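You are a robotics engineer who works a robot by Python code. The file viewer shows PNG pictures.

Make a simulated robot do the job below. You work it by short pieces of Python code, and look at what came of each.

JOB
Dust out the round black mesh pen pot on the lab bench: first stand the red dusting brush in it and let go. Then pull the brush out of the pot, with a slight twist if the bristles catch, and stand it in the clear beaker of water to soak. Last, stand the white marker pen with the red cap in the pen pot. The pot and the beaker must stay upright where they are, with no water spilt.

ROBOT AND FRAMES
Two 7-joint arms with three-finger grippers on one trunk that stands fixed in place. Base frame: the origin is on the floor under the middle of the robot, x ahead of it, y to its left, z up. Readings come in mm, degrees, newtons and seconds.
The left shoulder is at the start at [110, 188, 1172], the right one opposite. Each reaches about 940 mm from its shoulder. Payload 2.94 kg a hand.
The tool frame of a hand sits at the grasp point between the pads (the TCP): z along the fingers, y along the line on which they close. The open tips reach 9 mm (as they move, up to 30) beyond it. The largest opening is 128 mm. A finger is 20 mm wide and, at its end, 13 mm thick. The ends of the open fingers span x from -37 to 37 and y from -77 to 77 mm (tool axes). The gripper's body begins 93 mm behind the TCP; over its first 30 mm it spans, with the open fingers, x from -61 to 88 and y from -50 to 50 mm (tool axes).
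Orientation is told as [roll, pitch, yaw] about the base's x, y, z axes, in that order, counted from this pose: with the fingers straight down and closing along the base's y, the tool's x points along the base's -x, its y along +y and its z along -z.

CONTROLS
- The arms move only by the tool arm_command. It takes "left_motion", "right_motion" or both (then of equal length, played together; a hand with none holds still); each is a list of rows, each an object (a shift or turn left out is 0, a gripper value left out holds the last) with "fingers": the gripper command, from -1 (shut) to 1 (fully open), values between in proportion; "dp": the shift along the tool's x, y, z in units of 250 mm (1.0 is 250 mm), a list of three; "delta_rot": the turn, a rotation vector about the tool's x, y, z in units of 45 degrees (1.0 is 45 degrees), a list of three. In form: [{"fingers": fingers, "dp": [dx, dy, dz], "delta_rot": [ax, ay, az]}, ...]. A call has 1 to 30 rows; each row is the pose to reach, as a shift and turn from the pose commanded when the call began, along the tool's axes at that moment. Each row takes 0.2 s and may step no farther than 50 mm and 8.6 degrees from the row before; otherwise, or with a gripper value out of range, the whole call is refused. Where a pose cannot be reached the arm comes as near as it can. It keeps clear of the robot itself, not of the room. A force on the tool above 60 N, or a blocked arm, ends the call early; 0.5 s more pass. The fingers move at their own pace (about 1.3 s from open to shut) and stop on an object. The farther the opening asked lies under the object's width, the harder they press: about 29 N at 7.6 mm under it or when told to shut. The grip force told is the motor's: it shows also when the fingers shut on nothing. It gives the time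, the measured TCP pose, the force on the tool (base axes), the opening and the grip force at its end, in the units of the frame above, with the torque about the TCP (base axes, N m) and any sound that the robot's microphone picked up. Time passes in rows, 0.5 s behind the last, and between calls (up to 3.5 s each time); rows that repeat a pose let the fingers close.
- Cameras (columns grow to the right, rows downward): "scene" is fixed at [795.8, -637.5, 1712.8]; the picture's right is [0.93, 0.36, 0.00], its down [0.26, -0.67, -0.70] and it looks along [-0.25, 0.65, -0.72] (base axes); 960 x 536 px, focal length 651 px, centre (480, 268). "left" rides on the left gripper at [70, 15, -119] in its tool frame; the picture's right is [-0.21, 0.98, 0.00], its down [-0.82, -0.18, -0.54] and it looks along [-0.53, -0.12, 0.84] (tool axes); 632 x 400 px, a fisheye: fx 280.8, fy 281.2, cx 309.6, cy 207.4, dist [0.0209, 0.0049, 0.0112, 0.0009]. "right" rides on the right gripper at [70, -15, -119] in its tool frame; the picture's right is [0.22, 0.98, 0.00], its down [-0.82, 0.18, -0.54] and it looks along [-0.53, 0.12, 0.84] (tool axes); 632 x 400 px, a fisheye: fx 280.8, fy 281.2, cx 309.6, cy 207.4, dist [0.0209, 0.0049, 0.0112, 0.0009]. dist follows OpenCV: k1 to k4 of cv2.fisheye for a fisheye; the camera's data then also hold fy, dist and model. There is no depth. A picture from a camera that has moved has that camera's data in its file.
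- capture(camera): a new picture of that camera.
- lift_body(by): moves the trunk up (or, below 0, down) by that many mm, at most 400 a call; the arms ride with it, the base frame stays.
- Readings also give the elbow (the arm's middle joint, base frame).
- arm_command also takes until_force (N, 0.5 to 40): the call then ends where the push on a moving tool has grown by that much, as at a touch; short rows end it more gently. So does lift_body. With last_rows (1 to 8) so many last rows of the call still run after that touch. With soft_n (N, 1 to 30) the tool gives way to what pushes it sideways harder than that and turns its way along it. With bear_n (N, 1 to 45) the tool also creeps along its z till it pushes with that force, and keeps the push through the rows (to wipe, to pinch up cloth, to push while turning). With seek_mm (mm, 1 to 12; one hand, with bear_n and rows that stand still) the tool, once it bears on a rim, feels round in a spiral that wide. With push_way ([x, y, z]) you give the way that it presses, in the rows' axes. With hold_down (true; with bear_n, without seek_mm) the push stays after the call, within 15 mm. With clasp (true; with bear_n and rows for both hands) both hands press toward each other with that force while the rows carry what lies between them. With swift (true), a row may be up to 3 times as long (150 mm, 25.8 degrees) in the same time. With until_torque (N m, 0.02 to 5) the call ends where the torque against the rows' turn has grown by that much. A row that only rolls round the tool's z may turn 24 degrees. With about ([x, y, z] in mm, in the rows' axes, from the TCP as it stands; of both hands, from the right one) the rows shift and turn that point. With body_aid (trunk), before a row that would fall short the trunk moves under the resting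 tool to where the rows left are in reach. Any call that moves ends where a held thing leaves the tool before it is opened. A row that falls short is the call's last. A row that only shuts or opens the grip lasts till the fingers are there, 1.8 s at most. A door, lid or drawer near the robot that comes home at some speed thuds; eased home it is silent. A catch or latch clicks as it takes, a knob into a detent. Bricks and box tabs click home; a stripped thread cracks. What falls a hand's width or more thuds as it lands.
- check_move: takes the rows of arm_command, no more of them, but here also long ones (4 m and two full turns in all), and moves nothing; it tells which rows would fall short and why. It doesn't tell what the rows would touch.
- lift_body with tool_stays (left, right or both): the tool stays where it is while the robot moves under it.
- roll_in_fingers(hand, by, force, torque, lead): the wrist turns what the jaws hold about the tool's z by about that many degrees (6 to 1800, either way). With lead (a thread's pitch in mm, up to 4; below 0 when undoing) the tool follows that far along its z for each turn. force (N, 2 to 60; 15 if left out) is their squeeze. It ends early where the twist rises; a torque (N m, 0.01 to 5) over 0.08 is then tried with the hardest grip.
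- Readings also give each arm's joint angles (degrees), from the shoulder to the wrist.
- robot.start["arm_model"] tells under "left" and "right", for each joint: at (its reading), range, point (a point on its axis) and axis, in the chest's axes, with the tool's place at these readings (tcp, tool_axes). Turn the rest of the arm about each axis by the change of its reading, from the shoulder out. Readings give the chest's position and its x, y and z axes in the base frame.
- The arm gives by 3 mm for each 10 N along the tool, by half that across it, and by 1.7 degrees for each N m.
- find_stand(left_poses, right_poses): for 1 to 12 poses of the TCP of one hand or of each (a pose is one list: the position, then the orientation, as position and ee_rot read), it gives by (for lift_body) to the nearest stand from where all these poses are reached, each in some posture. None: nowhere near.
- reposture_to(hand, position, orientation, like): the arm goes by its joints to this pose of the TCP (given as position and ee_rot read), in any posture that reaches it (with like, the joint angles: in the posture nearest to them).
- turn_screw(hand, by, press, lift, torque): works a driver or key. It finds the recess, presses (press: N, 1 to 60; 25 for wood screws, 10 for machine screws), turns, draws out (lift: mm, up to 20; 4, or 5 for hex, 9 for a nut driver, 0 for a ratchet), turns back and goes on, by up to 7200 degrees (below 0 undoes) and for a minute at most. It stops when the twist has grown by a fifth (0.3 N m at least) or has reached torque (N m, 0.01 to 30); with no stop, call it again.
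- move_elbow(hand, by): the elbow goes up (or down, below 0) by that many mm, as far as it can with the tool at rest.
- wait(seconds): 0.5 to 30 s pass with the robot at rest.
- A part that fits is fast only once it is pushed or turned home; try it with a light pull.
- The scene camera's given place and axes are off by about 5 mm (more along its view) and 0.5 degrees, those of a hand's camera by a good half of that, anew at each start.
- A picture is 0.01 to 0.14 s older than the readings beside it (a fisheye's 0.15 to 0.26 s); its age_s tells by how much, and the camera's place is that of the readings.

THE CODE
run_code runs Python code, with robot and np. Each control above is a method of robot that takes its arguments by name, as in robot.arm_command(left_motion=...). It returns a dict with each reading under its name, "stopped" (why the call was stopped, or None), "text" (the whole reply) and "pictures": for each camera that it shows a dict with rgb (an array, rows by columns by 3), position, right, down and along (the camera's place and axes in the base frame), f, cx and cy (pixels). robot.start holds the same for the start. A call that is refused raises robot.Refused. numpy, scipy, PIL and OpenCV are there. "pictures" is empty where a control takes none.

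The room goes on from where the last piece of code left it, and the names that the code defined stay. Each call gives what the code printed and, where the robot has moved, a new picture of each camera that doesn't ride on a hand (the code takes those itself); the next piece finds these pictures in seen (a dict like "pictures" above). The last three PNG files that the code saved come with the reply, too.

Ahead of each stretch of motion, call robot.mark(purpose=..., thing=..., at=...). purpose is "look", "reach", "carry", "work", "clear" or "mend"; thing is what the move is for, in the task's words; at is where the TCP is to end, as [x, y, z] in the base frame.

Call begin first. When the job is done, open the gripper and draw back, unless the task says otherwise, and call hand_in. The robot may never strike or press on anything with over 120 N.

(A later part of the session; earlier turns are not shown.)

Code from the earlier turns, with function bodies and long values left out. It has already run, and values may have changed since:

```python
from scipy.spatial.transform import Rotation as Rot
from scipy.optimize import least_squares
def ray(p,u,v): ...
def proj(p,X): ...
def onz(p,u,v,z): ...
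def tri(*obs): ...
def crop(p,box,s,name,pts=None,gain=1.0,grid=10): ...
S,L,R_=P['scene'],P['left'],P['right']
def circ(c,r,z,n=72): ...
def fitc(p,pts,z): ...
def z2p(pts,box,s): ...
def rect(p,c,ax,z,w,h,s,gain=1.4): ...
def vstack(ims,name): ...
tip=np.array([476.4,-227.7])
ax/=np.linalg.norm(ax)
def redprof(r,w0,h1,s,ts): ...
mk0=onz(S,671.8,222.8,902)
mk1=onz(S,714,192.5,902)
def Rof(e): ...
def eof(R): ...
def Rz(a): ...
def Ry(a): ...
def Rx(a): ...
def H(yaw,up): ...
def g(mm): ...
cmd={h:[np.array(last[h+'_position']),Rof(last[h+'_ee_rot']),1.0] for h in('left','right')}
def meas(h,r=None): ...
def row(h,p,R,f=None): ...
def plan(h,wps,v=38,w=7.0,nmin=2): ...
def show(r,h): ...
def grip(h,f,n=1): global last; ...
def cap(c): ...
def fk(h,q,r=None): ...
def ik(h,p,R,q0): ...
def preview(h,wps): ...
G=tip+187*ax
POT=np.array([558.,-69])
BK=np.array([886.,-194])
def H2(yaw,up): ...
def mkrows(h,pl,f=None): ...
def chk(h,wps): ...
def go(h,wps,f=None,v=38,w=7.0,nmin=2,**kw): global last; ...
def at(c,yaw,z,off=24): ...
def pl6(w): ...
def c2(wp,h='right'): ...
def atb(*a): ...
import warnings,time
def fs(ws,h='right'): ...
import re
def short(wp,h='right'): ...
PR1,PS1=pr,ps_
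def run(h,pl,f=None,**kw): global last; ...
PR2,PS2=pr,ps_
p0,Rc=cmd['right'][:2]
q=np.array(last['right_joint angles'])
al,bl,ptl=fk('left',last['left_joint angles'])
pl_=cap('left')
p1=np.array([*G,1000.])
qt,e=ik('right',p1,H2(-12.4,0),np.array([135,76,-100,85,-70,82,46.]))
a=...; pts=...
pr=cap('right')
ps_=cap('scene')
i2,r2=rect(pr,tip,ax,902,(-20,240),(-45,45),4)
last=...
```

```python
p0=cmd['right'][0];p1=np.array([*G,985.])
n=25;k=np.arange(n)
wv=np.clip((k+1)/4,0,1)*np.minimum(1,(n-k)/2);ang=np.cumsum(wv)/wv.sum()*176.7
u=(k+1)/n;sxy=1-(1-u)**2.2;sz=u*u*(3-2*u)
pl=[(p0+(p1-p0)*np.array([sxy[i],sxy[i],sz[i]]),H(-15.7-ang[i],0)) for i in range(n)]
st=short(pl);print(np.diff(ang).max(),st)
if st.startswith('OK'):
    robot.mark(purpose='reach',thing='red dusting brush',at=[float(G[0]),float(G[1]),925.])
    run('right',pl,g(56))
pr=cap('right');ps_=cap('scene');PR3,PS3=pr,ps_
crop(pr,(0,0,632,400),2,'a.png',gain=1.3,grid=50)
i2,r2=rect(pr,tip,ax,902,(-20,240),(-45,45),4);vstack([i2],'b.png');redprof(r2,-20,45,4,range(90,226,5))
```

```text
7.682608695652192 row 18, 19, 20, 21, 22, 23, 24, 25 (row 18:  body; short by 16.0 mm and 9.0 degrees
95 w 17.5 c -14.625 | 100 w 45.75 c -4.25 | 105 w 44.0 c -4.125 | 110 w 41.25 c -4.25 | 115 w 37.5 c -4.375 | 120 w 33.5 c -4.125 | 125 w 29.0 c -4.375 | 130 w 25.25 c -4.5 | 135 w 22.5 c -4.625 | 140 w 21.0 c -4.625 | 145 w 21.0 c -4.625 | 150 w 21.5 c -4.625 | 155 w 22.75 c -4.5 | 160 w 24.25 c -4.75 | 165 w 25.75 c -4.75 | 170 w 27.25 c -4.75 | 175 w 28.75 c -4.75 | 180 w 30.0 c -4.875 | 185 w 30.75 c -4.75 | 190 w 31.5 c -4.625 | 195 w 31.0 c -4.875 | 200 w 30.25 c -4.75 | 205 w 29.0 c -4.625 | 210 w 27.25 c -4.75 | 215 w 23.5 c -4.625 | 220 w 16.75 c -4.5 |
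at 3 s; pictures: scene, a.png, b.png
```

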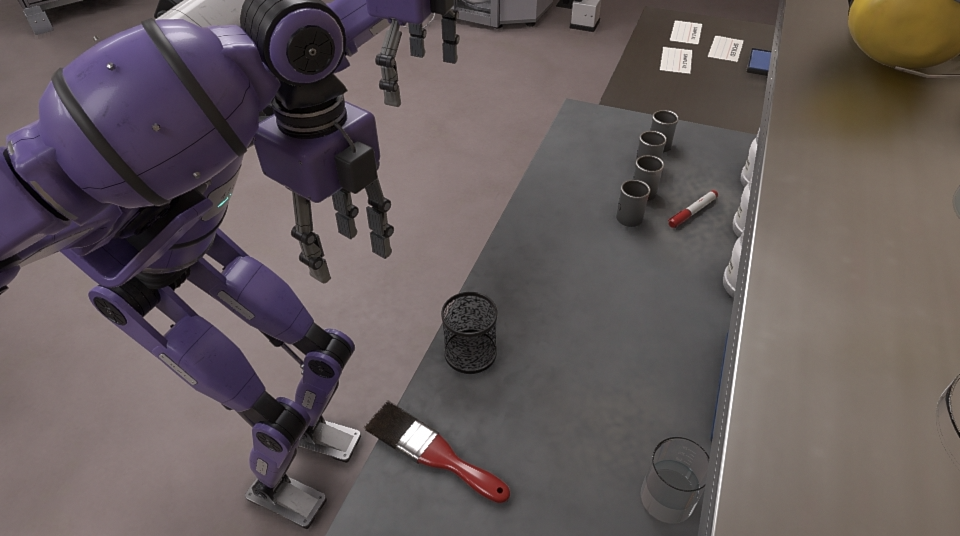

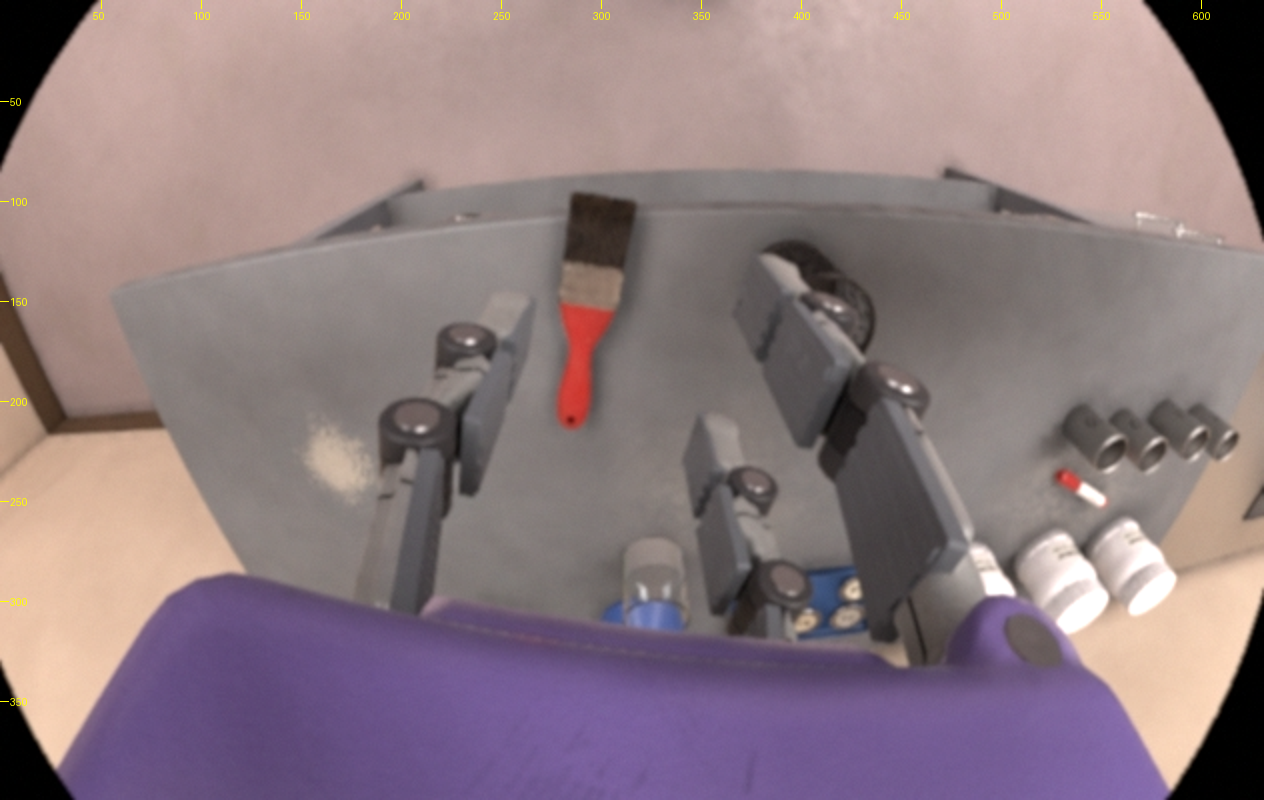

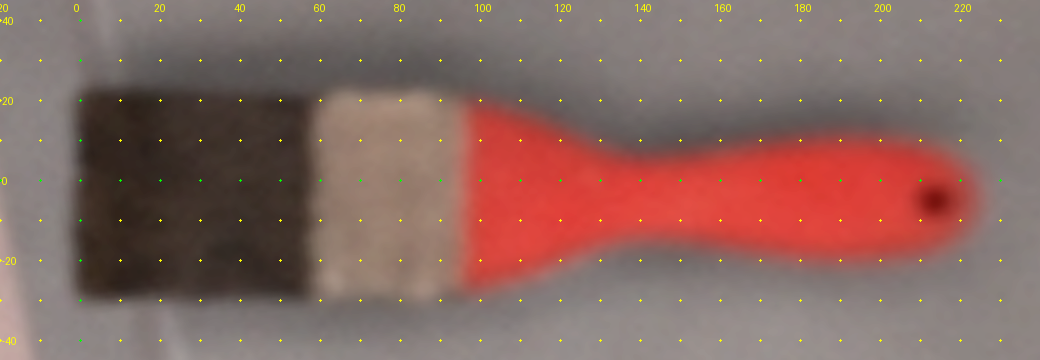

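```python
def jac(h,q):
    a,b,_=fk(h,q);J=np.zeros((6,7))
    for i in range(7):
        qq=q.copy();qq[i]+=.01;a2,b2,_=fk(h,qq);J[:,i]=np.r_[(a2-a)/.01,Rot.from_matrix(b2@b.T).as_rotvec(degrees=True)/.01]
    return J,a,b
def track(h,q,p,R,n=30):
    q=np.array(q,float);a0,b0,_=fk(h,q);rv=Rot.from_matrix(R@b0.T).as_rotvec()
    for s in np.linspace(0,1,n+1)[1:]:
        pt=a0+(p-a0)*s;Rt=Rot.from_rotvec(rv*s).as_matrix()@b0
        J,a,b=jac(h,q);q=q+np.linalg.pinv(J)@np.r_[pt-a,Rot.from_matrix(Rt@b.T).as_rotvec(degrees=True)]
    return q
q=np.array(last['right_joint angles']);p0,Rc=cmd['right'][:2]
t0=time.time()
for d,a in [([0,0,-500],0),([100,0,-500],0),([200,0,-400],0),([200,-50,-310],0),([300,0,-300],0),([300,0,-150],0),([300,0,0],0),([200,200,-400],0),([0,200,-500],0),([0,-200,-500],0),([0,-300,-300],0),([200,-200,-400],0),([-100,0,-500],0),([200,-50,-310],-90),([200,-50,-310],-176),([200,-50,-310],45)]:
    d=np.array(d,float);st=short([(p0+d,Rz(a)@Rc)]);m=re.search(r'short by ([\d.]+)',st);s=1-float(m.group(1))/np.linalg.norm(d) if m else 1
    print(d,a,st,track('right',q,p0+d*s,Rz(a*s)@Rc).round())
qq=q
for i,(p,R) in enumerate(pl):
    qq=track('right',qq,p,R,2)
    if i in(14,15,16,17,24):print(i+1,qq.round())
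print(time.time()-t0)
```

```text
[   0.    0. -500.] 0 row 1 (row 1:  body; short by 202.0 mm and 0.0 degrees [ 142.   90. -116.  130.  -81.   69. -102.]
[ 100.    0. -500.] 0 row 1 (row 1:  body; short by 229.0 mm and 0.0 degrees [ 142.   86. -114.  119.  -76.   71. -109.]
[ 200.    0. -400.] 0 row 1 (row 1:  body; short by 211.0 mm and 0.0 degrees [ 145.   82. -110.  107.  -69.   79. -116.]
[ 200.  -50. -310.] 0 row 1 (row 1:  body; short by 140.0 mm and 0.0 degrees [ 146.   83. -110.  101.  -68.   82. -123.]
[ 300.    0. -300.] 0 row 1 (row 1:  body; short by 235.0 mm and 0.0 degrees [ 150.   78. -107.   96.  -64.   88. -121.]
[ 300.    0. -150.] 0 row 1 (row 1:  body; short by 140.0 mm and 0.0 degrees [ 151.   72. -105.   82.  -62.   94. -128.]
[300.   0.   0.] 0 row 1 (row 1:  body; short by 136.0 mm and 0.0 degrees; no clear posture reaches the last pose from here [ 157.   70. -103.   73.  -60.  104. -130.]
[ 200.  200. -400.] 0 row 1 (row 1:  body; short by 243.0 mm and 0.0 degrees [ 147.   70. -107.  106.  -66.   77. -105.]
[   0.  200. -500.] 0 row 1 (row 1:  body; short by 245.0 mm and 0.0 degrees [ 145.   73. -111.  128.  -75.   67.  -88.]
[   0. -200. -500.] 0 row 1 (row 1:  body; short by 203.0 mm and 0.0 degrees [ 141.  106. -120.  124.  -84.   72. -123.]
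[   0. -300. -300.] 0 OK every row is in reach [ 144.  118. -124.  103.  -82.   79. -154.]
[ 200. -200. -400.] 0 row 1 (row 1:  body; short by 219.0 mm and 0.0 degrees [ 144.   92. -113.  102.  -71.   81. -131.]
[-100.    0. -500.] 0 row 1 (row 1:  body; short by 191.0 mm and 0.0 degrees [ 142.   95. -118.  141.  -87.   69.  -95.]
[ 200.  -50. -310.] -90 row 1 (row 1:  body; short by 113.0 mm and 28.0 degrees [ 147.   81. -116.   99.  -67.   77.  -62.]
[ 200.  -50. -310.] -176 row 1 (row 1:  body; short by 101.0 mm and 48.0 degrees [ 150.   78. -123.   97.  -65.   73.    1.]
[ 200.  -50. -310.] 45 row 1 (row 1:  body; short by 163.0 mm and 20.0 degrees [ 146.   84. -107.  103.  -68.   85. -146.]
15 [ 153.   76. -119.   88.  -62.   82.  -28.]
16 [ 152.   76. -120.   88.  -61.   80.  -21.]
17 [ 151.   75. -121.   87.  -61.   78.  -14.]
18 [ 150.   74. -123.   87.  -61.   77.   -7.]
25 [ 149.   71. -130.   85.  -58.   69.   41.]
5.826004266738892
at 3 s; pictures: scene
```

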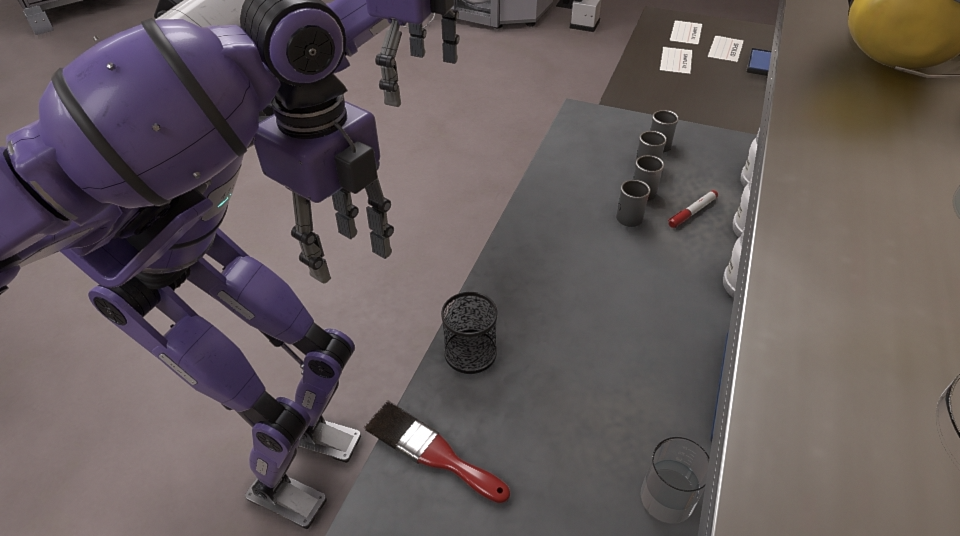

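```python
def probe(h,d,a=0):
    p0,Rc=cmd[h][:2];q=np.array(last[h+'_joint angles']);d=np.array(d,float)
    st=short([(p0+d,Rz(a)@Rc)],h);m=re.search(r'short by ([\d.]+)',st);s=1-float(m.group(1))/np.linalg.norm(d) if m else 1
    print(h,d,a,st[:100],'len',round(s*np.linalg.norm(d)),track(h,q,p0+d*s,Rz(a*s)@Rc).round())
for d in ([0,0,-300],[0,0,-500],[0,0,-700],[200,0,-400],[300,0,-300],[300,0,0],[200,-200,-400],[0,300,-500],[400,280,-320],[260,-390,-315],[0,0,100],[100,100,150]): probe('left',d)
for d in ([0,0,-250],[0,0,-290],[0,0,-310],[0,0,-350],[0,0,-400],[0,0,-700],[0,-300,-500],[0,-400,-500],[100,-300,-400],[200,-300,-300],[-100,-350,-500],[150,0,0],[180,0,0],[200,0,0],[220,0,0],[0,200,0],[0,-300,0]): probe('right',d)
```

```text
left [   0.    0. -300.] 0 OK every row is in reach len 300 [105.  77. -65. 141.  94. -88.  89.]
left [   0.    0. -500.] 0 OK every row is in reach len 500 [ 85.  67. -80. 132.  62. -76.  88.]
left [   0.    0. -700.] 0 OK every row is in reach len 700 [ 71.  53. -88. 105.  46. -61.  83.]
left [ 200.    0. -400.] 0 OK every row is in reach len 447 [ 99.  62. -71. 101.  84. -83.  61.]
left [ 300.    0. -300.] 0 OK every row is in reach len 424 [110.  55. -68.  77.  89. -93.  47.]
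left [300.   0.   0.] 0 OK every row is in reach len 300 [ 138.   48.  -64.   49.   94. -119.   35.]
left [ 200. -200. -400.] 0 OK every row is in reach len 490 [110.  36. -77.  85.  83. -84.  74.]
left [   0.  300. -500.] 0 OK every row is in reach len 583 [ 74. 106. -85. 120.  81. -46.  37.]
left [ 400.  280. -320.] 0 row 1 (row 1: the arm is stretched; short by 16.0 mm and 0.0 degrees; the last pose is in reach with len 568 [111.  52. -67.  22.  85. -92.  -6.]
left [ 260. -390. -315.] 0 row 1 (row 1:  body; short by 19.0 mm and 0.0 degrees; no clear posture reaches the last pose from h len 546 [127.   2. -76.  31.  92. -90.  56.]
left [  0.   0. 100.] 0 OK every row is in reach len 100 [ 147.   68.  -51.  100.  135. -126.   87.]
left [100. 100. 150.] 0 row 1 (row 1: joint 1, 6 at its end ; short by 89.0 mm and 0.0 degrees; the last pose is in reach wi len 117 [ 141.   73.  -50.   95.  125. -130.   73.]
right [   0.    0. -250.] 0 OK every row is in reach len 250 [ 147.   92. -113.  129.  -75.   75. -104.]
right [   0.    0. -290.] 0 OK every row is in reach len 290 [ 143.   91. -115.  130.  -80.   70. -102.]
right [   0.    0. -310.] 0 row 1 (row 1:  body; short by 11.0 mm and 0.0 degrees len 299 [ 142.   90. -116.  130.  -81.   69. -102.]
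right [   0.    0. -350.] 0 row 1 (row 1:  body; short by 52.0 mm and 0.0 degrees len 298 [ 142.   90. -116.  130.  -81.   69. -102.]
right [   0.    0. -400.] 0 row 1 (row 1:  body; short by 111.0 mm and 0.0 degrees len 289 [ 143.   91. -115.  130.  -80.   70. -103.]
right [   0.    0. -700.] 0 row 1 (row 1:  body; short by 396.0 mm and 0.0 degrees len 304 [ 141.   90. -116.  130.  -82.   68. -102.]
right [   0. -300. -500.] 0 row 1 (row 1:  body; short by 206.0 mm and 0.0 degrees len 377 [ 141.  112. -123.  117.  -84.   72. -135.]
right [   0. -400. -500.] 0 row 1 (row 1:  body; short by 217.0 mm and 0.0 degrees len 423 [ 141.  116. -125.  108.  -83.   73. -148.]
right [ 100. -300. -400.] 0 row 1 (row 1:  body; short by 158.0 mm and 0.0 degrees len 352 [ 141.  104. -118.  103.  -76.   77. -142.]
right [ 200. -300. -300.] 0 row 1 (row 1:  body; short by 175.0 mm and 0.0 degrees len 294 [ 145.   95. -112.   90.  -71.   87. -144.]
right [-100. -350. -500.] 0 row 1 (row 1:  body; short by 134.0 mm and 0.0 degrees len 484 [ 141.  127. -134.  117.  -93.   68. -148.]
right [150.   0.   0.] 0 OK every row is in reach len 150 [ 158.   72. -103.   77.  -60.  104. -128.]
right [180.   0.   0.] 0 OK every row is in reach len 180 [ 156.   67. -103.   69.  -60.  104. -132.]
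right [200.   0.   0.] 0 row 1 (row 1:  body; short by 36.0 mm and 0.0 degrees; the last pose is in reach with the trunk move len 164 [ 157.   70. -103.   73.  -60.  104. -130.]
right [220.   0.   0.] 0 row 1 (row 1:  body; short by 19.0 mm and 0.0 degrees; the last pose is in reach with the trunk move len 201 [ 154.   64. -103.   63.  -61.  105. -135.]
right [  0. 200.   0.] 0 OK every row is in reach len 200 [167.  61. -98. 102. -46.  94. -93.]
right [   0. -300.    0.] 0 row 1 (row 1: joint 1, 6 at its end ; short by 157.0 mm and 0.0 degrees len 143 [ 167.  102. -101.  101.  -63.  116. -129.]
at 3 s; pictures: scene
```

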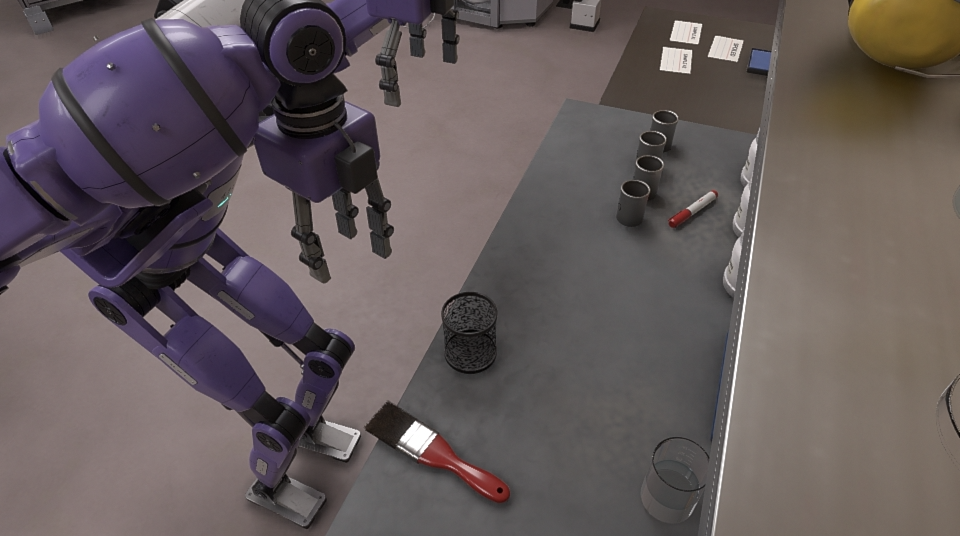

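```python
shl=np.array([110,188,1172.])
print([(el,fs([(shl+H(15,90+el)[:,2]*(620+238),H(15,90+el))],'left')) for el in(30,15,0,-15,-30,-45)])
for t in (142,187):
    Gt=tip+t*ax
    print('grasp',t,fs([([*Gt,925],H(-12.4,0))],'left'),fs([([*Gt,925],H2(-12.4,0))],'left'),fs([([*Gt,1000],H2(-12.4,0))],'left'))
for z in(1083,1205):
    print('pot',z,[(y,fs([at(POT,y,z)],'left')) for y in(-15,-30,-45,-60,-75,-90)])
    print('bk',z,[(y,fs([at(BK,y,z)],'left')) for y in(0,-15,-30,-45,-60)])
MK=(mk0+mk1)/2;myaw=np.degrees(np.arctan2(*(mk1-mk0)[1::-1]));print(MK,myaw)
print('marker',fs([([MK[0]-12,MK[1]-24,925],H(myaw,0))],'left'))
for R in (H(-12.4,0),H2(-12.4,0)):
    print(robot.check_move(left_motion=mkrows('left',[([560,50,1050],H(0 if R[0,0]<0 else 84,0)),([*G,985],R),([*G,925],R)]))['text'])
print('right',fs([([*G,925],H2(-12.4,0))]),[(y,fs([at(POT,y,1083)])) for y in(45,60,75,90)],[(y,fs([at(BK,y,1083)])) for y in(-15,0,15,30,45)])
```

```text
[(30, 100.0), (15, 0.0), (0, -100.0), (-15, -200.0), (-30, -100.0), (-45, -100.0)]
grasp 142 None None None
grasp 187 None None None
pot 1083 [(-15, 0.0), (-30, 0.0), (-45, 0.0), (-60, 0.0), (-75, 0.0), (-90, 0.0)]
bk 1083 [(0, -100.0), (-15, -200.0), (-30, -200.0), (-45, -200.0), (-60, -200.0)]
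pot 1205 [(-15, 0.0), (-30, -100.0), (-45, 0.0), (-60, 0.0), (-75, 0.0), (-90, 0.0)]
bk 1205 [(0, 0.0), (-15, 0.0), (-30, 0.0), (-45, 0.0), (-60, 0.0)]
[832.54 399.62 902.  ] 62.54120275037689
marker None
left hand would fall short: row 2, 3 (row 2: the arm would meet the other arm; short by 23.0 mm and 1.0 degrees; no clear posture reaches the last pose from here; it does with the tool turned by [-6.0, -29.0, 0.0] degrees about the base axes; with body_aid the robot looks for a place from which the rows are in reach)
left hand would fall short: row 2, 3 (row 2: the arm would meet the robot's body; short by 192.0 mm and 48.0 degrees; no clear posture reaches the last pose from here; it does with the tool turned by [-6.0, -29.0, 0.0] degrees about the base axes; with body_aid the robot looks for a place from which the rows are in reach)
right 0.0 [(45, 0.0), (60, 0.0), (75, 0.0), (90, 0.0)] [(-15, 0.0), (0, 0.0), (15, 0.0), (30, -100.0), (45, -200.0)]
at 3 s; pictures: scene
```

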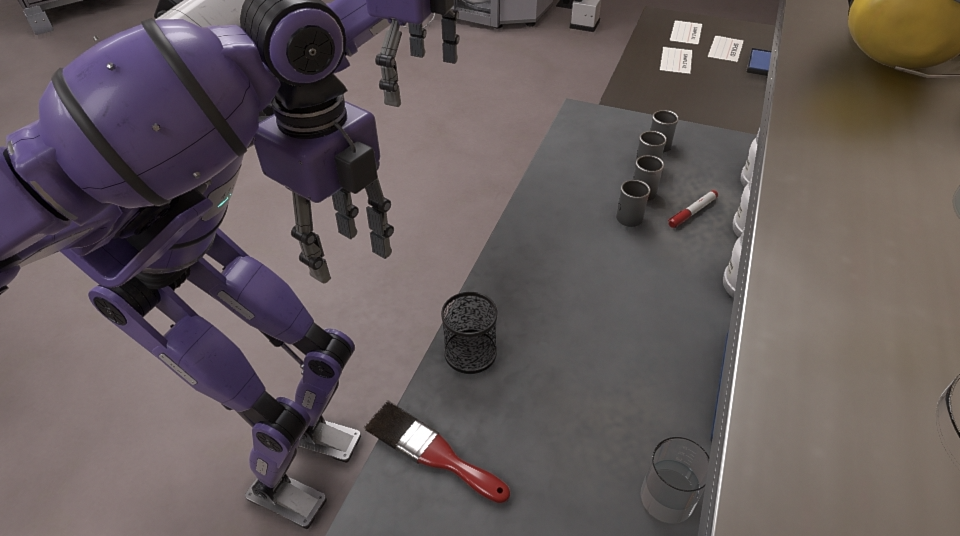

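```python
t0=time.time()
for x in (780,800,820,840,860):
    print(x,robot.check_move(left_motion=mkrows('left',[([x,370,925],H(myaw,0))]))['text'][30:])
for z in (1050,800,700,600):
  for x in (780,810,840,870,900):
    print(z,x,robot.check_move(left_motion=mkrows('left',[([x,188,z],H(0,0))]))['text'][30:170])
print(time.time()-t0)
```

```text
780 
800 w 1 (row 1: the arm is stretched; short by 11.0 mm and 1.0 degrees; the last pose is in reach with the trunk moved by -100.0 mm; with body_aid the robot looks for a place from which the rows are in reach)
820 w 1 (row 1: the arm is stretched; short by 34.0 mm and 4.0 degrees; no clear posture reaches the last pose from here; it does with the tool turned by [-14.0, -27.0, 0.0] degrees about the base axes; with body_aid the robot looks for a place from which the rows are in reach)
840 w 1 (row 1: the arm is stretched; short by 57.0 mm and 6.0 degrees; no clear posture reaches the last pose from here; it does with the tool turned by [9.0, -29.0, 0.0] degrees about the base axes; with body_aid the robot looks for a place from which the rows are in reach)
860 w 1 (row 1: the arm is stretched; short by 81.0 mm and 8.0 degrees; no clear posture reaches the last pose from here; it does with the tool turned by [9.0, -29.0, 0.0] degrees about the base axes; with body_aid the robot looks for a place from which the rows are in reach)
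1050 780 
1050 810 w 1 (row 1: the arm is stretched; short by 7.0 mm and 0.0 degrees; no clear posture reaches the last pose from here; it does with the tool t
1050 840 w 1 (row 1: the arm is stretched; short by 42.0 mm and 0.0 degrees; no clear posture reaches the last pose from here; it does with the tool 
1050 870 w 1 (row 1: the arm is stretched; short by 78.0 mm and 0.0 degrees; no clear posture reaches the last pose from here; it does with the tool 
1050 900 w 1 (row 1: the arm is stretched; short by 114.0 mm and 0.0 degrees; no clear posture reaches the last pose from here; with body_aid the rob
800 780 
800 810 w 1 (row 1: the arm is stretched; short by 6.0 mm and 0.0 degrees; the last pose is in reach with the trunk moved by -50.0 mm; with body_aid
800 840 w 1 (row 1: the arm is stretched; short by 42.0 mm and 0.0 degrees; the last pose is in reach with the trunk moved by -150.0 mm; with body_a
800 870 w 1 (row 1: the arm is stretched; short by 79.0 mm and 0.0 degrees; the last pose is in reach with the trunk moved by -300.0 mm; with body_a
800 900 w 1 (row 1: the arm is stretched; short by 115.0 mm and 0.0 degrees; no clear posture reaches the last pose from here; with body_aid the rob
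700 780 
700 810 w 1 (row 1: the arm is stretched; short by 37.0 mm and 0.0 degrees; the last pose is in reach with the trunk moved by -100.0 mm; with body_a
700 840 w 1 (row 1: the arm is stretched; short by 72.0 mm and 0.0 degrees; the last pose is in reach with the trunk moved by -150.0 mm; with body_a
700 870 w 1 (row 1: the arm is stretched; short by 106.0 mm and 0.0 degrees; the last pose is in reach with the trunk moved by -250.0 mm; with body_
700 900 w 1 (row 1: the arm is stretched; short by 140.0 mm and 0.0 degrees; no clear posture reaches the last pose from here; with body_aid the rob
600 780 w 1 (row 1: the arm is stretched; short by 50.0 mm and 0.0 degrees; the last pose is in reach with the trunk moved by -200.0 mm; with body_a
600 810 w 1 (row 1: the arm is stretched; short by 82.0 mm and 0.0 degrees; the last pose is in reach with the trunk moved by -250.0 mm; with body_a
600 840 w 1 (row 1: the arm is stretched; short by 113.0 mm and 0.0 degrees; the last pose is in reach with the trunk moved by -300.0 mm; with body_
600 870 w 1 (row 1: the arm is stretched; short by 147.0 mm and 0.0 degrees; the last pose is in reach with the trunk moved by -250.0 mm; with body_
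600 900 w 1 (row 1: the arm is stretched; short by 177.0 mm and 0.0 degrees; the last pose is in reach with the trunk moved by -350.0 mm; with body_
12.610717296600342
at 3 s; pictures: scene
```

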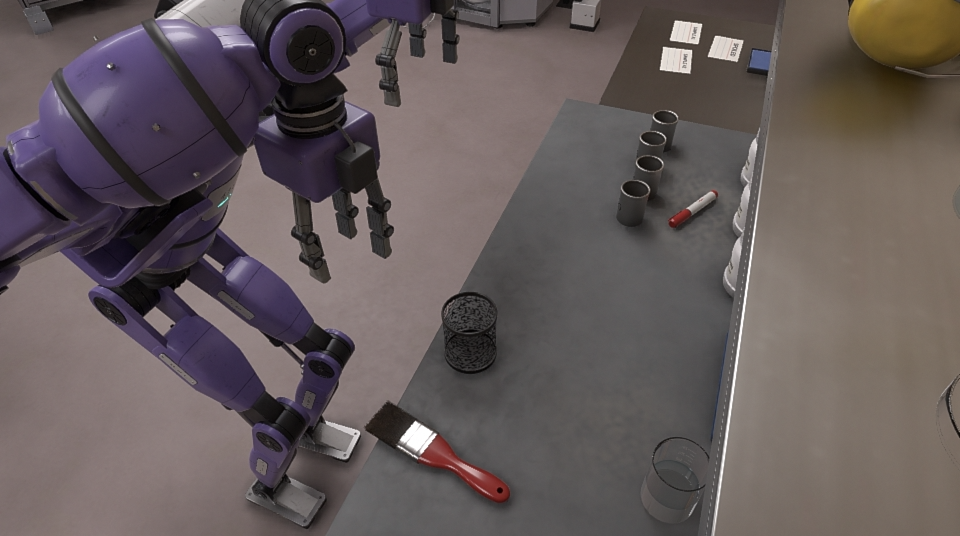

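```python
def chest(by,k=0.09,kx=0.22):
    a=np.radians(31.07-k*by)
    return {'chest position':[61.7-kx*by,-1,1160.2+by],'chest axes':[[np.cos(a),0,-np.sin(a)],[0,1,0],[np.sin(a),0,np.cos(a)]]}
def ikj1(h,p,R,q0,j1,ch):
    def f(x):
        a,b,_=fk(h,np.r_[j1,x],ch);return np.r_[a-p,5*Rot.from_matrix(b.T@R).as_rotvec(degrees=True)]
    s=least_squares(f,q0[1:],method='lm');return np.r_[j1,s.x],np.linalg.norm(s.fun)
for by in(-100,-170,-240):
  ch=chest(by)
  for j1 in (150,165):
    print('by',by,'j1',j1)
    for nm,w,q0 in [('grasp',([*G,925],H2(-12.4,0)),[0,75,-110,85,-60,75,40]),('pot hi',at(POT,80,1205),[0,100,-100,116,10,40,-90]),('pot lo',at(POT,80,1083),[0,100,-110,116,40,40,-120]),('bk hi',at(BK,40,1200),[0,70,-100,70,10,40,-90]),('bk lo',at(BK,40,1083),[0,70,-110,70,30,40,-110])]:
        q,e=ikj1('right',np.array(w[0]),w[1],np.array(q0,float),j1,ch);print('   ',nm,q.round(),round(e,1),fk('right',q,ch)[2][3].round())
```

```text
by -100 j1 150
    grasp [ 150.   80. -108.   90.  -70.   83.   48.] 0.0 [ 369. -438. 1191.]
    pot hi [150. 105. -95. 115.  11.  39. -81.] 0.0 [ 242. -524. 1163.]
    pot lo [ 150.  104. -115.  120.   25.   40. -111.] 0.0 [ 248. -524. 1154.]
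    bk hi [ 150.   83. -107.   75.   20.   20.  -90.] 0.0 [ 359. -448. 1189.]
    bk lo [ 150.   80. -126.   79.   67.   29. -134.] 0.0 [ 372. -439. 1182.]
by -100 j1 165
    grasp [ 165.   76. -131.   89.  -60.   74.   43.] 0.0 [ 364. -414. 1239.]
    pot hi [ 165.  105. -111.  115.   13.   40.  -83.] 0.0 [ 239. -522. 1171.]
    pot lo [ 165.  103. -132.  119.   27.   41. -113.] 0.0 [ 248. -520. 1166.]
    bk hi [ 165.   78. -133.   74.   49.   26. -110.] 0.0 [ 356. -426. 1233.]
    bk lo [ 165.   68. -158.   78.   90.   44. -140.] 0.0 [ 389. -382. 1243.]
by -170 j1 150
    grasp [150.  83. -87.  89. -74. 100.  51.] 0.0 [ 382. -449. 1098.]
    pot hi [150. 105. -75. 112.  -1.  41. -60.] 0.0 [ 265. -522. 1085.]
    pot lo [150. 109. -95. 121.  13.  37. -89.] 0.0 [ 245. -532. 1070.]
    bk hi [150.  84. -84.  73. -29.  24. -47.] 0.0 [ 376. -453. 1099.]
    bk lo [ 150.   87. -102.   81.   23.   17.  -98.] 0.0 [ 364. -467. 1088.]
by -170 j1 165
    grasp [ 165.   82. -108.   89.  -68.   93.   48.] 0.0 [ 371. -441. 1137.]
    pot hi [165. 105. -92. 112.   0.  41. -62.] 0.0 [ 261. -521. 1092.]
    pot lo [ 165.  109. -110.  121.   12.   38.  -89.] 0.0 [ 244. -531. 1072.]
    bk hi [ 165.   84. -107.   73.   -4.   22.  -64.] 0.0 [ 365. -447. 1134.]
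    bk lo [ 165.   85. -125.   81.   48.   21. -116.] 0.0 [ 363. -453. 1124.]
by -240 j1 150
    grasp [150.  81. -65.  85. -79. 117.  53.] 0.0 [ 413. -439. 1008.]
    pot hi [150. 101. -55. 106. -16.  45. -39.] 0.0 [ 309. -511. 1008.]
    pot lo [150. 110. -75. 119.   2.  38. -68.] 0.0 [ 260. -532.  994.]
    bk hi [150.  80. -58.  67. -60.  38. -25.] 0.0 [ 416. -436. 1011.]
    bk lo [150.  89. -81.  81. -32.  20. -47.] 0.0 [ 378. -473.  999.]
by -240 j1 165
    grasp [165.  83. -87.  85. -73. 109.  51.] 0.0 [ 395. -441. 1046.]
    pot hi [165. 102. -72. 106. -12.  44. -42.] 0.0 [ 299. -512. 1020.]
    pot lo [165. 110. -90. 119.   1.  38. -68.] 0.0 [ 260. -532.  994.]
    bk hi [165.  83. -84.  68. -42.  32. -34.] 0.0 [ 394. -441. 1048.]
    bk lo [ 165.   89. -101.   81.  -10.   18.  -64.] 0.0 [ 370. -469. 1029.]
at 3 s; pictures: none, as the robot has not moved
```

```python
def run2(pl_l,pl_r,fl=None,fr=None,**kw):
    global last
    r=robot.arm_command(left_motion=mkrows('left',pl_l,fl),right_motion=mkrows('right',pl_r,fr),**kw);last=r
    for h,pl in(('left',pl_l),('right',pl_r)):
        if r['stopped']:cmd[h][0],cmd[h][1]=meas(h)
        else:cmd[h][0],cmd[h][1]=np.array(pl[-1][0],float),pl[-1][1]
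        show(r,h)
    return r
p0=cmd['right'][0];p1=np.array([*G,1130.])
n=24;k=np.arange(n)
wv=np.clip((k+1)/4,0,1)*np.minimum(1,(n-k)/2);ang=np.cumsum(wv)/wv.sum()*176.7
u=(k+1)/n;s=np.sin(u*np.pi/2)**1.2
plr=[(p0+(p1-p0)*s[i],H(-15.7-ang[i],0)) for i in range(n)]
l0=cmd['left'][0];l1=np.array([510,250,1210.]);sl=u*u*(3-2*u)
pll=[(l0+(l1-l0)*sl[i],H(15*sl[i],0)) for i in range(n)]
st=robot.check_move(left_motion=mkrows('left',pll),right_motion=mkrows('right',plr))['text'];print(np.diff(ang).max(),st)
print(track('right',np.array(last['right_joint angles']),p1,H(-192.4,0)).round())
if st.startswith('every'):
    robot.mark(purpose='reach',thing='red dusting brush',at=[float(G[0]),float(G[1]),925.])
    run2(pll,plr,None,g(56))
```

```text
8.03181818181821 every row is in reach
[ 159.   70. -127.   76.  -54.   86.   37.]
t 8.4 stopped None {'position': [509.1, 250.0, 1210.8], 'ee_rot': [0.2, -0.4, 15.0], 'ft_force': [-0.2, 0.0, 0.0], 'ft_torque': [0.02, -0.01, -0.01], 'opening': 128.2, 'grip_force': 0.1, 'joint angles': [135.9, 87.3, -67.6, 102.2, 116.2, -113.7, 67.2], 'elbow': [301.3, 470.1, 1304.3]} [("left joints allow a turn about the tool's z of", [240.0, -110.0]), ("right joints allow a turn about the tool's z of", [140.0, -30.0]), ('trunk travel left (down, up)', [-367.0, 180.0]), ('chest position', [63.2, -0.3, 1158.8]), ('stops so far', 2)]
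t 8.4 stopped None {'position': [659.5, -268.1, 1131.6], 'ee_rot': [-0.2, -0.1, 167.5], 'ft_force': [-0.7, -0.3, 0.9], 'ft_torque': [0.0, 0.02, 0.0], 'opening': 55.6, 'grip_force': 0.0, 'joint angles': [165.0, 66.3, -138.8, 75.5, -46.2, 81.5, 32.8], 'elbow': [336.4, -365.7, 1398.2]} [("left joints allow a turn about the tool's z of", [240.0, -110.0]), ("right joints allow a turn about the tool's z of", [140.0, -30.0]), ('trunk travel left (down, up)', [-367.0, 180.0]), ('chest position', [63.2, -0.3, 1158.8]), ('stops so far', 2)]
at 8 s; pictures: scene
```

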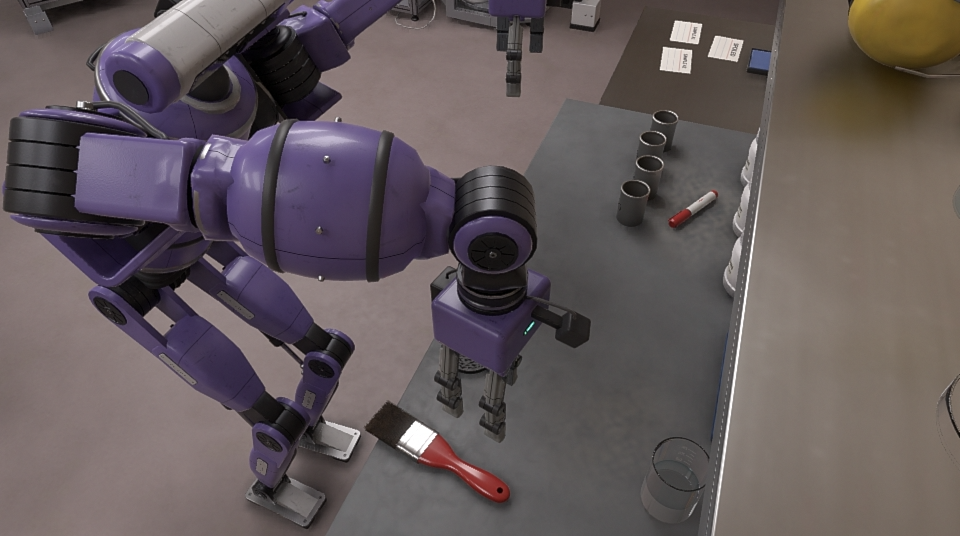

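```python
PR4=cap('right');PL4=cap('left');PS4=cap('scene');T4=dict(last)
robot.mark(purpose='reach',thing='red dusting brush',at=[float(G[0]),float(G[1]),925.])
last=robot.lift_body(by=-140);print(last['text'])
for h in('left','right'):cmd[h][0],cmd[h][1]=meas(h)
PR5=cap('right');PL5=cap('left');PS5=cap('scene');T5=dict(last)
crop(PR5,(0,0,632,400),2,'a.png',gain=1.3,grid=50);crop(PL5,(0,0,632,400),2,'c.png',gain=1.3,grid=50)
i1,r1=rect(PR4,tip,ax,902,(-20,240),(-45,45),4);i2,r2=rect(PR5,tip,ax,902,(-20,240),(-45,45),4);vstack([i1,i2],'b.png');redprof(r1,-20,45,4,range(100,226,10));redprof(r2,-20,45,4,range(100,226,10))
```

```text
time: 10.3
left_position: [510.8, 250.2, 1099.3]
left_ee_rot: [0.0, 0.1, 15.0]
left_ft_force: [-0.5, 0.1, 0.0]
left_ft_torque: [-0.02, 0.0, 0.03]
left_opening: 128.2
left_grip_force: 0.1
left_joint angles: [137.2, 89.8, -63.4, 106.4, 116.5, -114.1, 69.9]
left_elbow: [314.6, 478.6, 1188.0]
right_position: [660.7, -268.0, 1018.8]
right_ee_rot: [-0.2, 0.0, 167.5]
right_ft_force: [0.8, 0.5, -0.6]
right_ft_torque: [-0.01, 0.0, 0.0]
right_opening: 55.6
right_grip_force: 0.2
right_joint angles: [162.4, 75.3, -121.6, 81.9, -59.2, 87.1, 41.6]
right_elbow: [354.6, -409.8, 1254.2]
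trunk travel left (down, up): [-264.0, 283.0]
chest position: [79.2, 0.8, 1064.0]
chest axes: [[0.8065, -0.0001, -0.5912], [0.0, 1.0, -0.0001], [0.5912, 0.0001, 0.8065]]
stops so far: 3
stopped: the arm was blocked (arm near the robot's body); the commanded pose is now the measured one
100 w 44.75 c -8.0 | 110 w 38.5 c -7.875 | 120 w 30.25 c -7.75 | 130 w 22.75 c -8.0 | 140 w 20.5 c -8.125 | 150 w 21.75 c -8.25 | 160 w 24.75 c -8.25 | 170 w 28.5 c -8.375 | 180 w 30.5 c -8.375 | 190 w 31.0 c -8.375 | 200 w 29.25 c -8.5 | 210 w 25.5 c -8.375 | 
100 w 43.25 c -9.25 | 110 w 37.5 c -9.375 | 120 w 28.5 c -9.375 | 130 w 21.5 c -9.625 | 140 w 20.25 c -9.75 | 150 w 22.25 c -9.75 | 160 w 25.5 c -9.875 | 170 w 28.5 c -9.875 | 180 w 30.25 c -10.0 | 190 w 30.5 c -9.875 | 200 w 28.5 c -9.875 | 210 w 22.5 c -9.875 |
at 10 s; pictures: scene, a.png, c.png, b.png
```

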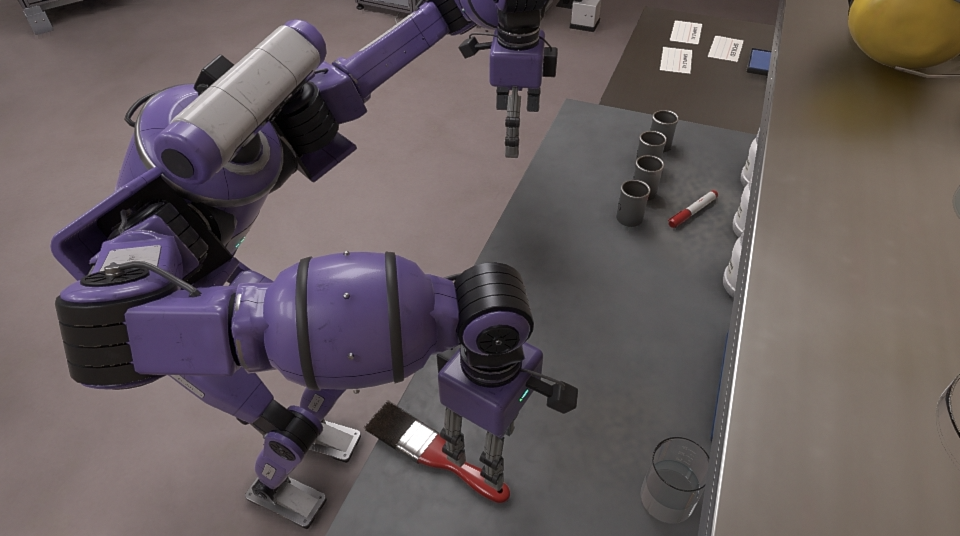

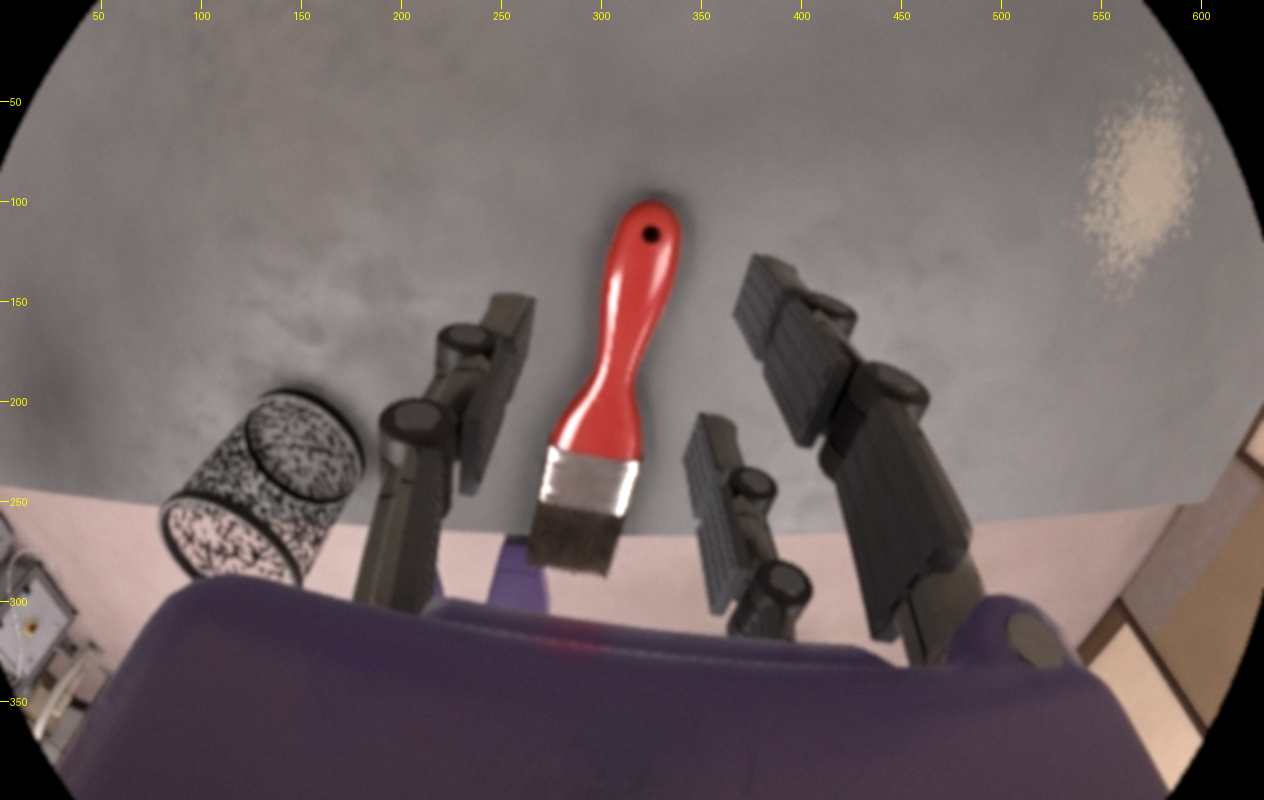

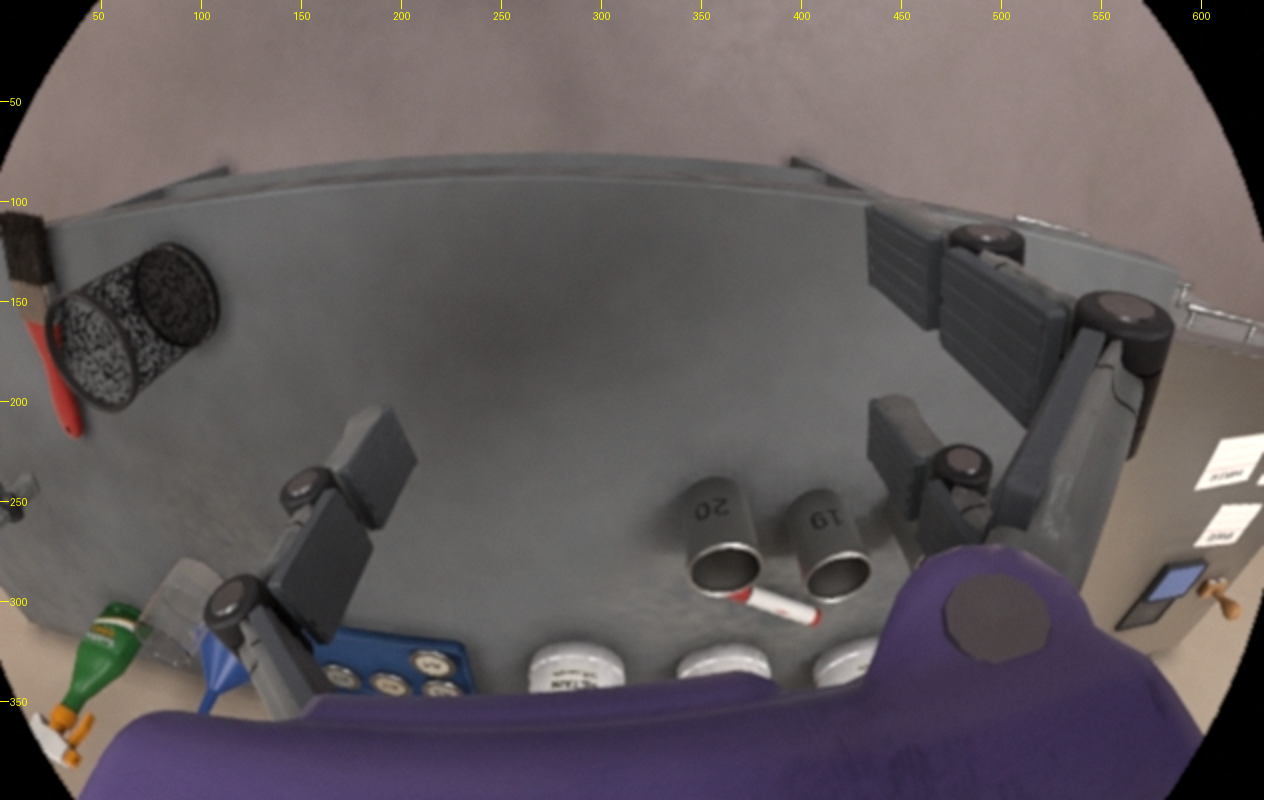

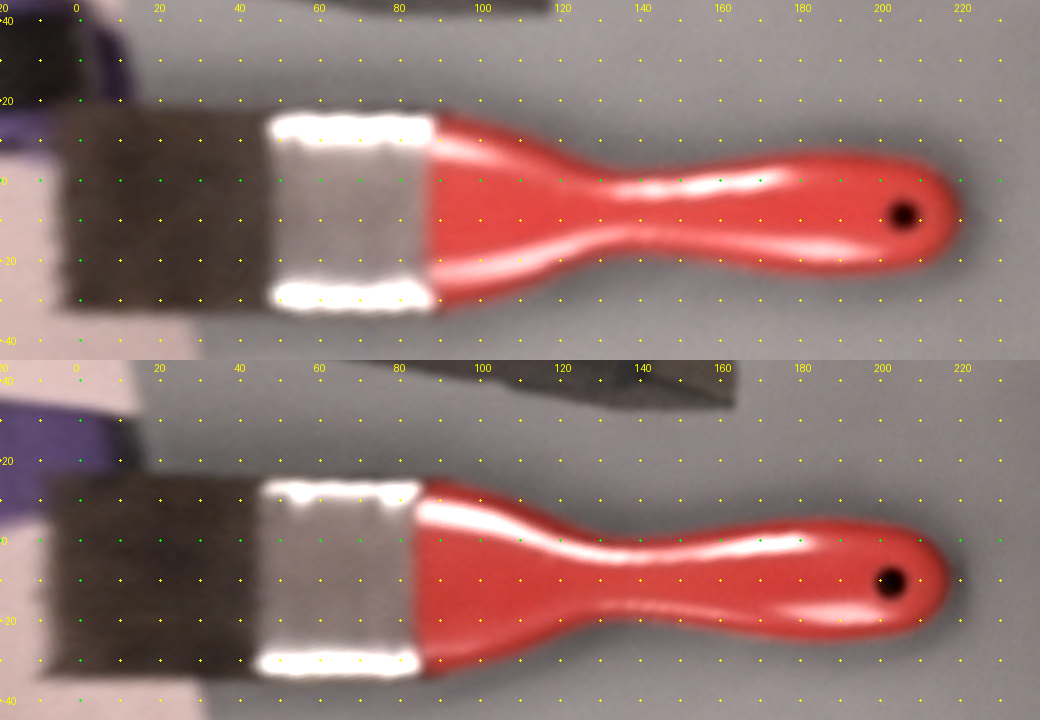

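```python
def dark(p,u,v,r=4):
    a=p['rgb'][int(v)-r:int(v)+r+1,int(u)-r:int(u)+r+1,0].astype(float);w=np.clip(np.percentile(a,60)-a,0,None)
    yy,xx=np.mgrid[int(v)-r:int(v)+r+1,int(u)-r:int(u)+r+1];return (w*xx).sum()/w.sum(),(w*yy).sum()/w.sum()
ay=np.array([-ax[1],ax[0]])
h4=dark(PR4,*proj(PR4,[*(tip+206*ax-8.5*ay),902])[0]);h5=dark(PR5,325,117,6);h0=dark(R_,251.5,202.6,3);h1=dark(PR1,285,209,3);hs=dark(S,499,490,4)
print(tri((PR4,*h4),(PR5,*h5),(R_,*h0),(PR1,*h1)),tri((PR5,*h5),(S,*hs)),tri((PR5,*h5),(R_,*h0)))
for d in ([30,0,0],[-30,0,0],[0,30,0],[0,-30,0],[0,0,-30],[0,0,-150],[0,150,-100]): probe('left',d)
G=tip+183.5*ax-9.7*ay;print(G)
pre=[([*G,925],H2(-12.7,0)),([*G,1000],H2(-12.7,0))]
for yp in (55,70,80,90):
  for yb in (0,25,40):
    wp=pre+[([620,-220,1160],H2(yp*.5,50)),at(POT,yp,1210),at(POT,yp,1083),at(POT,yp,1083,80),at(POT,yp,1205),at(BK,yb,1200),at(BK,yb,1083),at(BK,yb,1083,120)]
    print('top',yp,yb,short(wp))
```

```text
(array([ 676.24, -278.36,  912.23]), array([2.02, 2.88, 2.82, 1.53])) (array([ 681.91, -280.35,  931.08]), array([2.25, 2.25])) (array([ 675.5 , -278.11,  914.09]), array([2.71, 2.71]))
left [30.  0.  0.] 0 OK every row is in reach len 30 [ 137.   87.  -64.  101.  113. -114.   67.]
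left [-30.   0.   0.] 0 OK every row is in reach len 30 [ 138.   93.  -62.  112.  120. -114.   73.]
left [ 0. 30.  0.] 0 OK every row is in reach len 30 [ 136.   93.  -63.  105.  116. -115.   65.]
left [  0. -30.   0.] 0 OK every row is in reach len 30 [ 138.   86.  -64.  107.  117. -113.   74.]
left [  0.   0. -30.] 0 OK every row is in reach len 30 [ 134.   92.  -64.  110.  115. -110.   70.]
left [   0.    0. -150.] 0 OK every row is in reach len 150 [123.  95. -70. 120. 107. -94.  69.]
left [   0.  150. -100.] 0 OK every row is in reach len 180 [ 124.  109.  -70.  107.  108. -101.   44.]
[ 653.57 -276.45]
top 55 0 row 6, 7, 8, 9, 10 (row 6:  body; short by 37.0 mm and 0.0 degrees
top 55 25 row 6, 7, 8, 9, 10 (row 6:  body; short by 37.0 mm and 0.0 degrees
top 55 40 row 6, 7, 8, 9, 10 (row 6:  body; short by 37.0 mm and 0.0 degrees
top 70 0 row 8, 9, 10 (row 8:  body; short by 186.0 mm and 44.0 degrees
top 70 25 row 8, 9, 10 (row 8:  body; short by 152.0 mm and 23.0 degrees
top 70 40 row 8, 9, 10 (row 8:  body; short by 47.0 mm and 4.0 degrees
top 80 0 row 8, 9, 10 (row 8: joint 1 at its end ; short by 172.0 mm and 48.0 degrees
top 80 25 row 8, 9, 10 (row 8:  body; short by 111.0 mm and 20.0 degrees
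top 80 40 row 8, 9, 10 (row 8:  body; short by 12.0 mm and 1.0 degrees
top 90 0 row 8, 9, 10 (row 8: joint 1 at its end ; short by 140.0 mm and 44.0 degrees
top 90 25 row 8, 9, 10 (row 8:  body; short by 84.0 mm and 18.0 degrees
top 90 40 row 8, 9, 10 (row 8:  body; short by 10.0 mm and 2.0 degrees
at 10 s; pictures: scene
```

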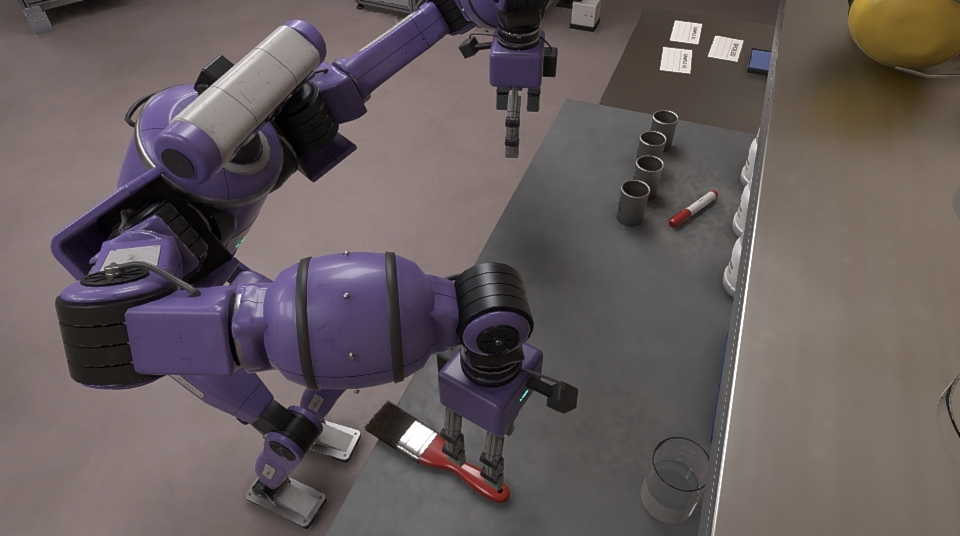

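```python
pm,Rm=meas('right')
tp=np.array([[10,-27.8,28],[-10,-27.8,28],[37,27.8,28],[17,27.8,28],[-17,27.8,28],[-37,27.8,28]])
print(proj(PR5,pm+tp@Rm.T))
print(Rm.T@(PR5['position']-pm))
crop(PR5,(225,90,415,250),6,'a.png',pts=proj(PR5,pm+tp@Rm.T),gain=1.8)
crop(PR5,(70,180,200,300),8,'b.png',pts=np.r_[proj(PR5,circ(POT,41.3,893,24)),proj(PR5,circ(POT,41.3,990,24))],gain=1.5)
crop(PL5,(0,100,130,230),8,'c.png',pts=np.r_[proj(PL5,circ(POT,41.3,893,24)),proj(PL5,circ(POT,41.3,990,24))],gain=1.9)
```

```text
[[263.64 149.46]
 [258.9  180.57]
 [373.47 125.37]
 [362.87 158.16]
 [346.28 207.43]
 [337.62 232.3 ]]
[  70.1   -15.03 -118.05]
at 10 s; pictures: a.png, b.png, c.png
```

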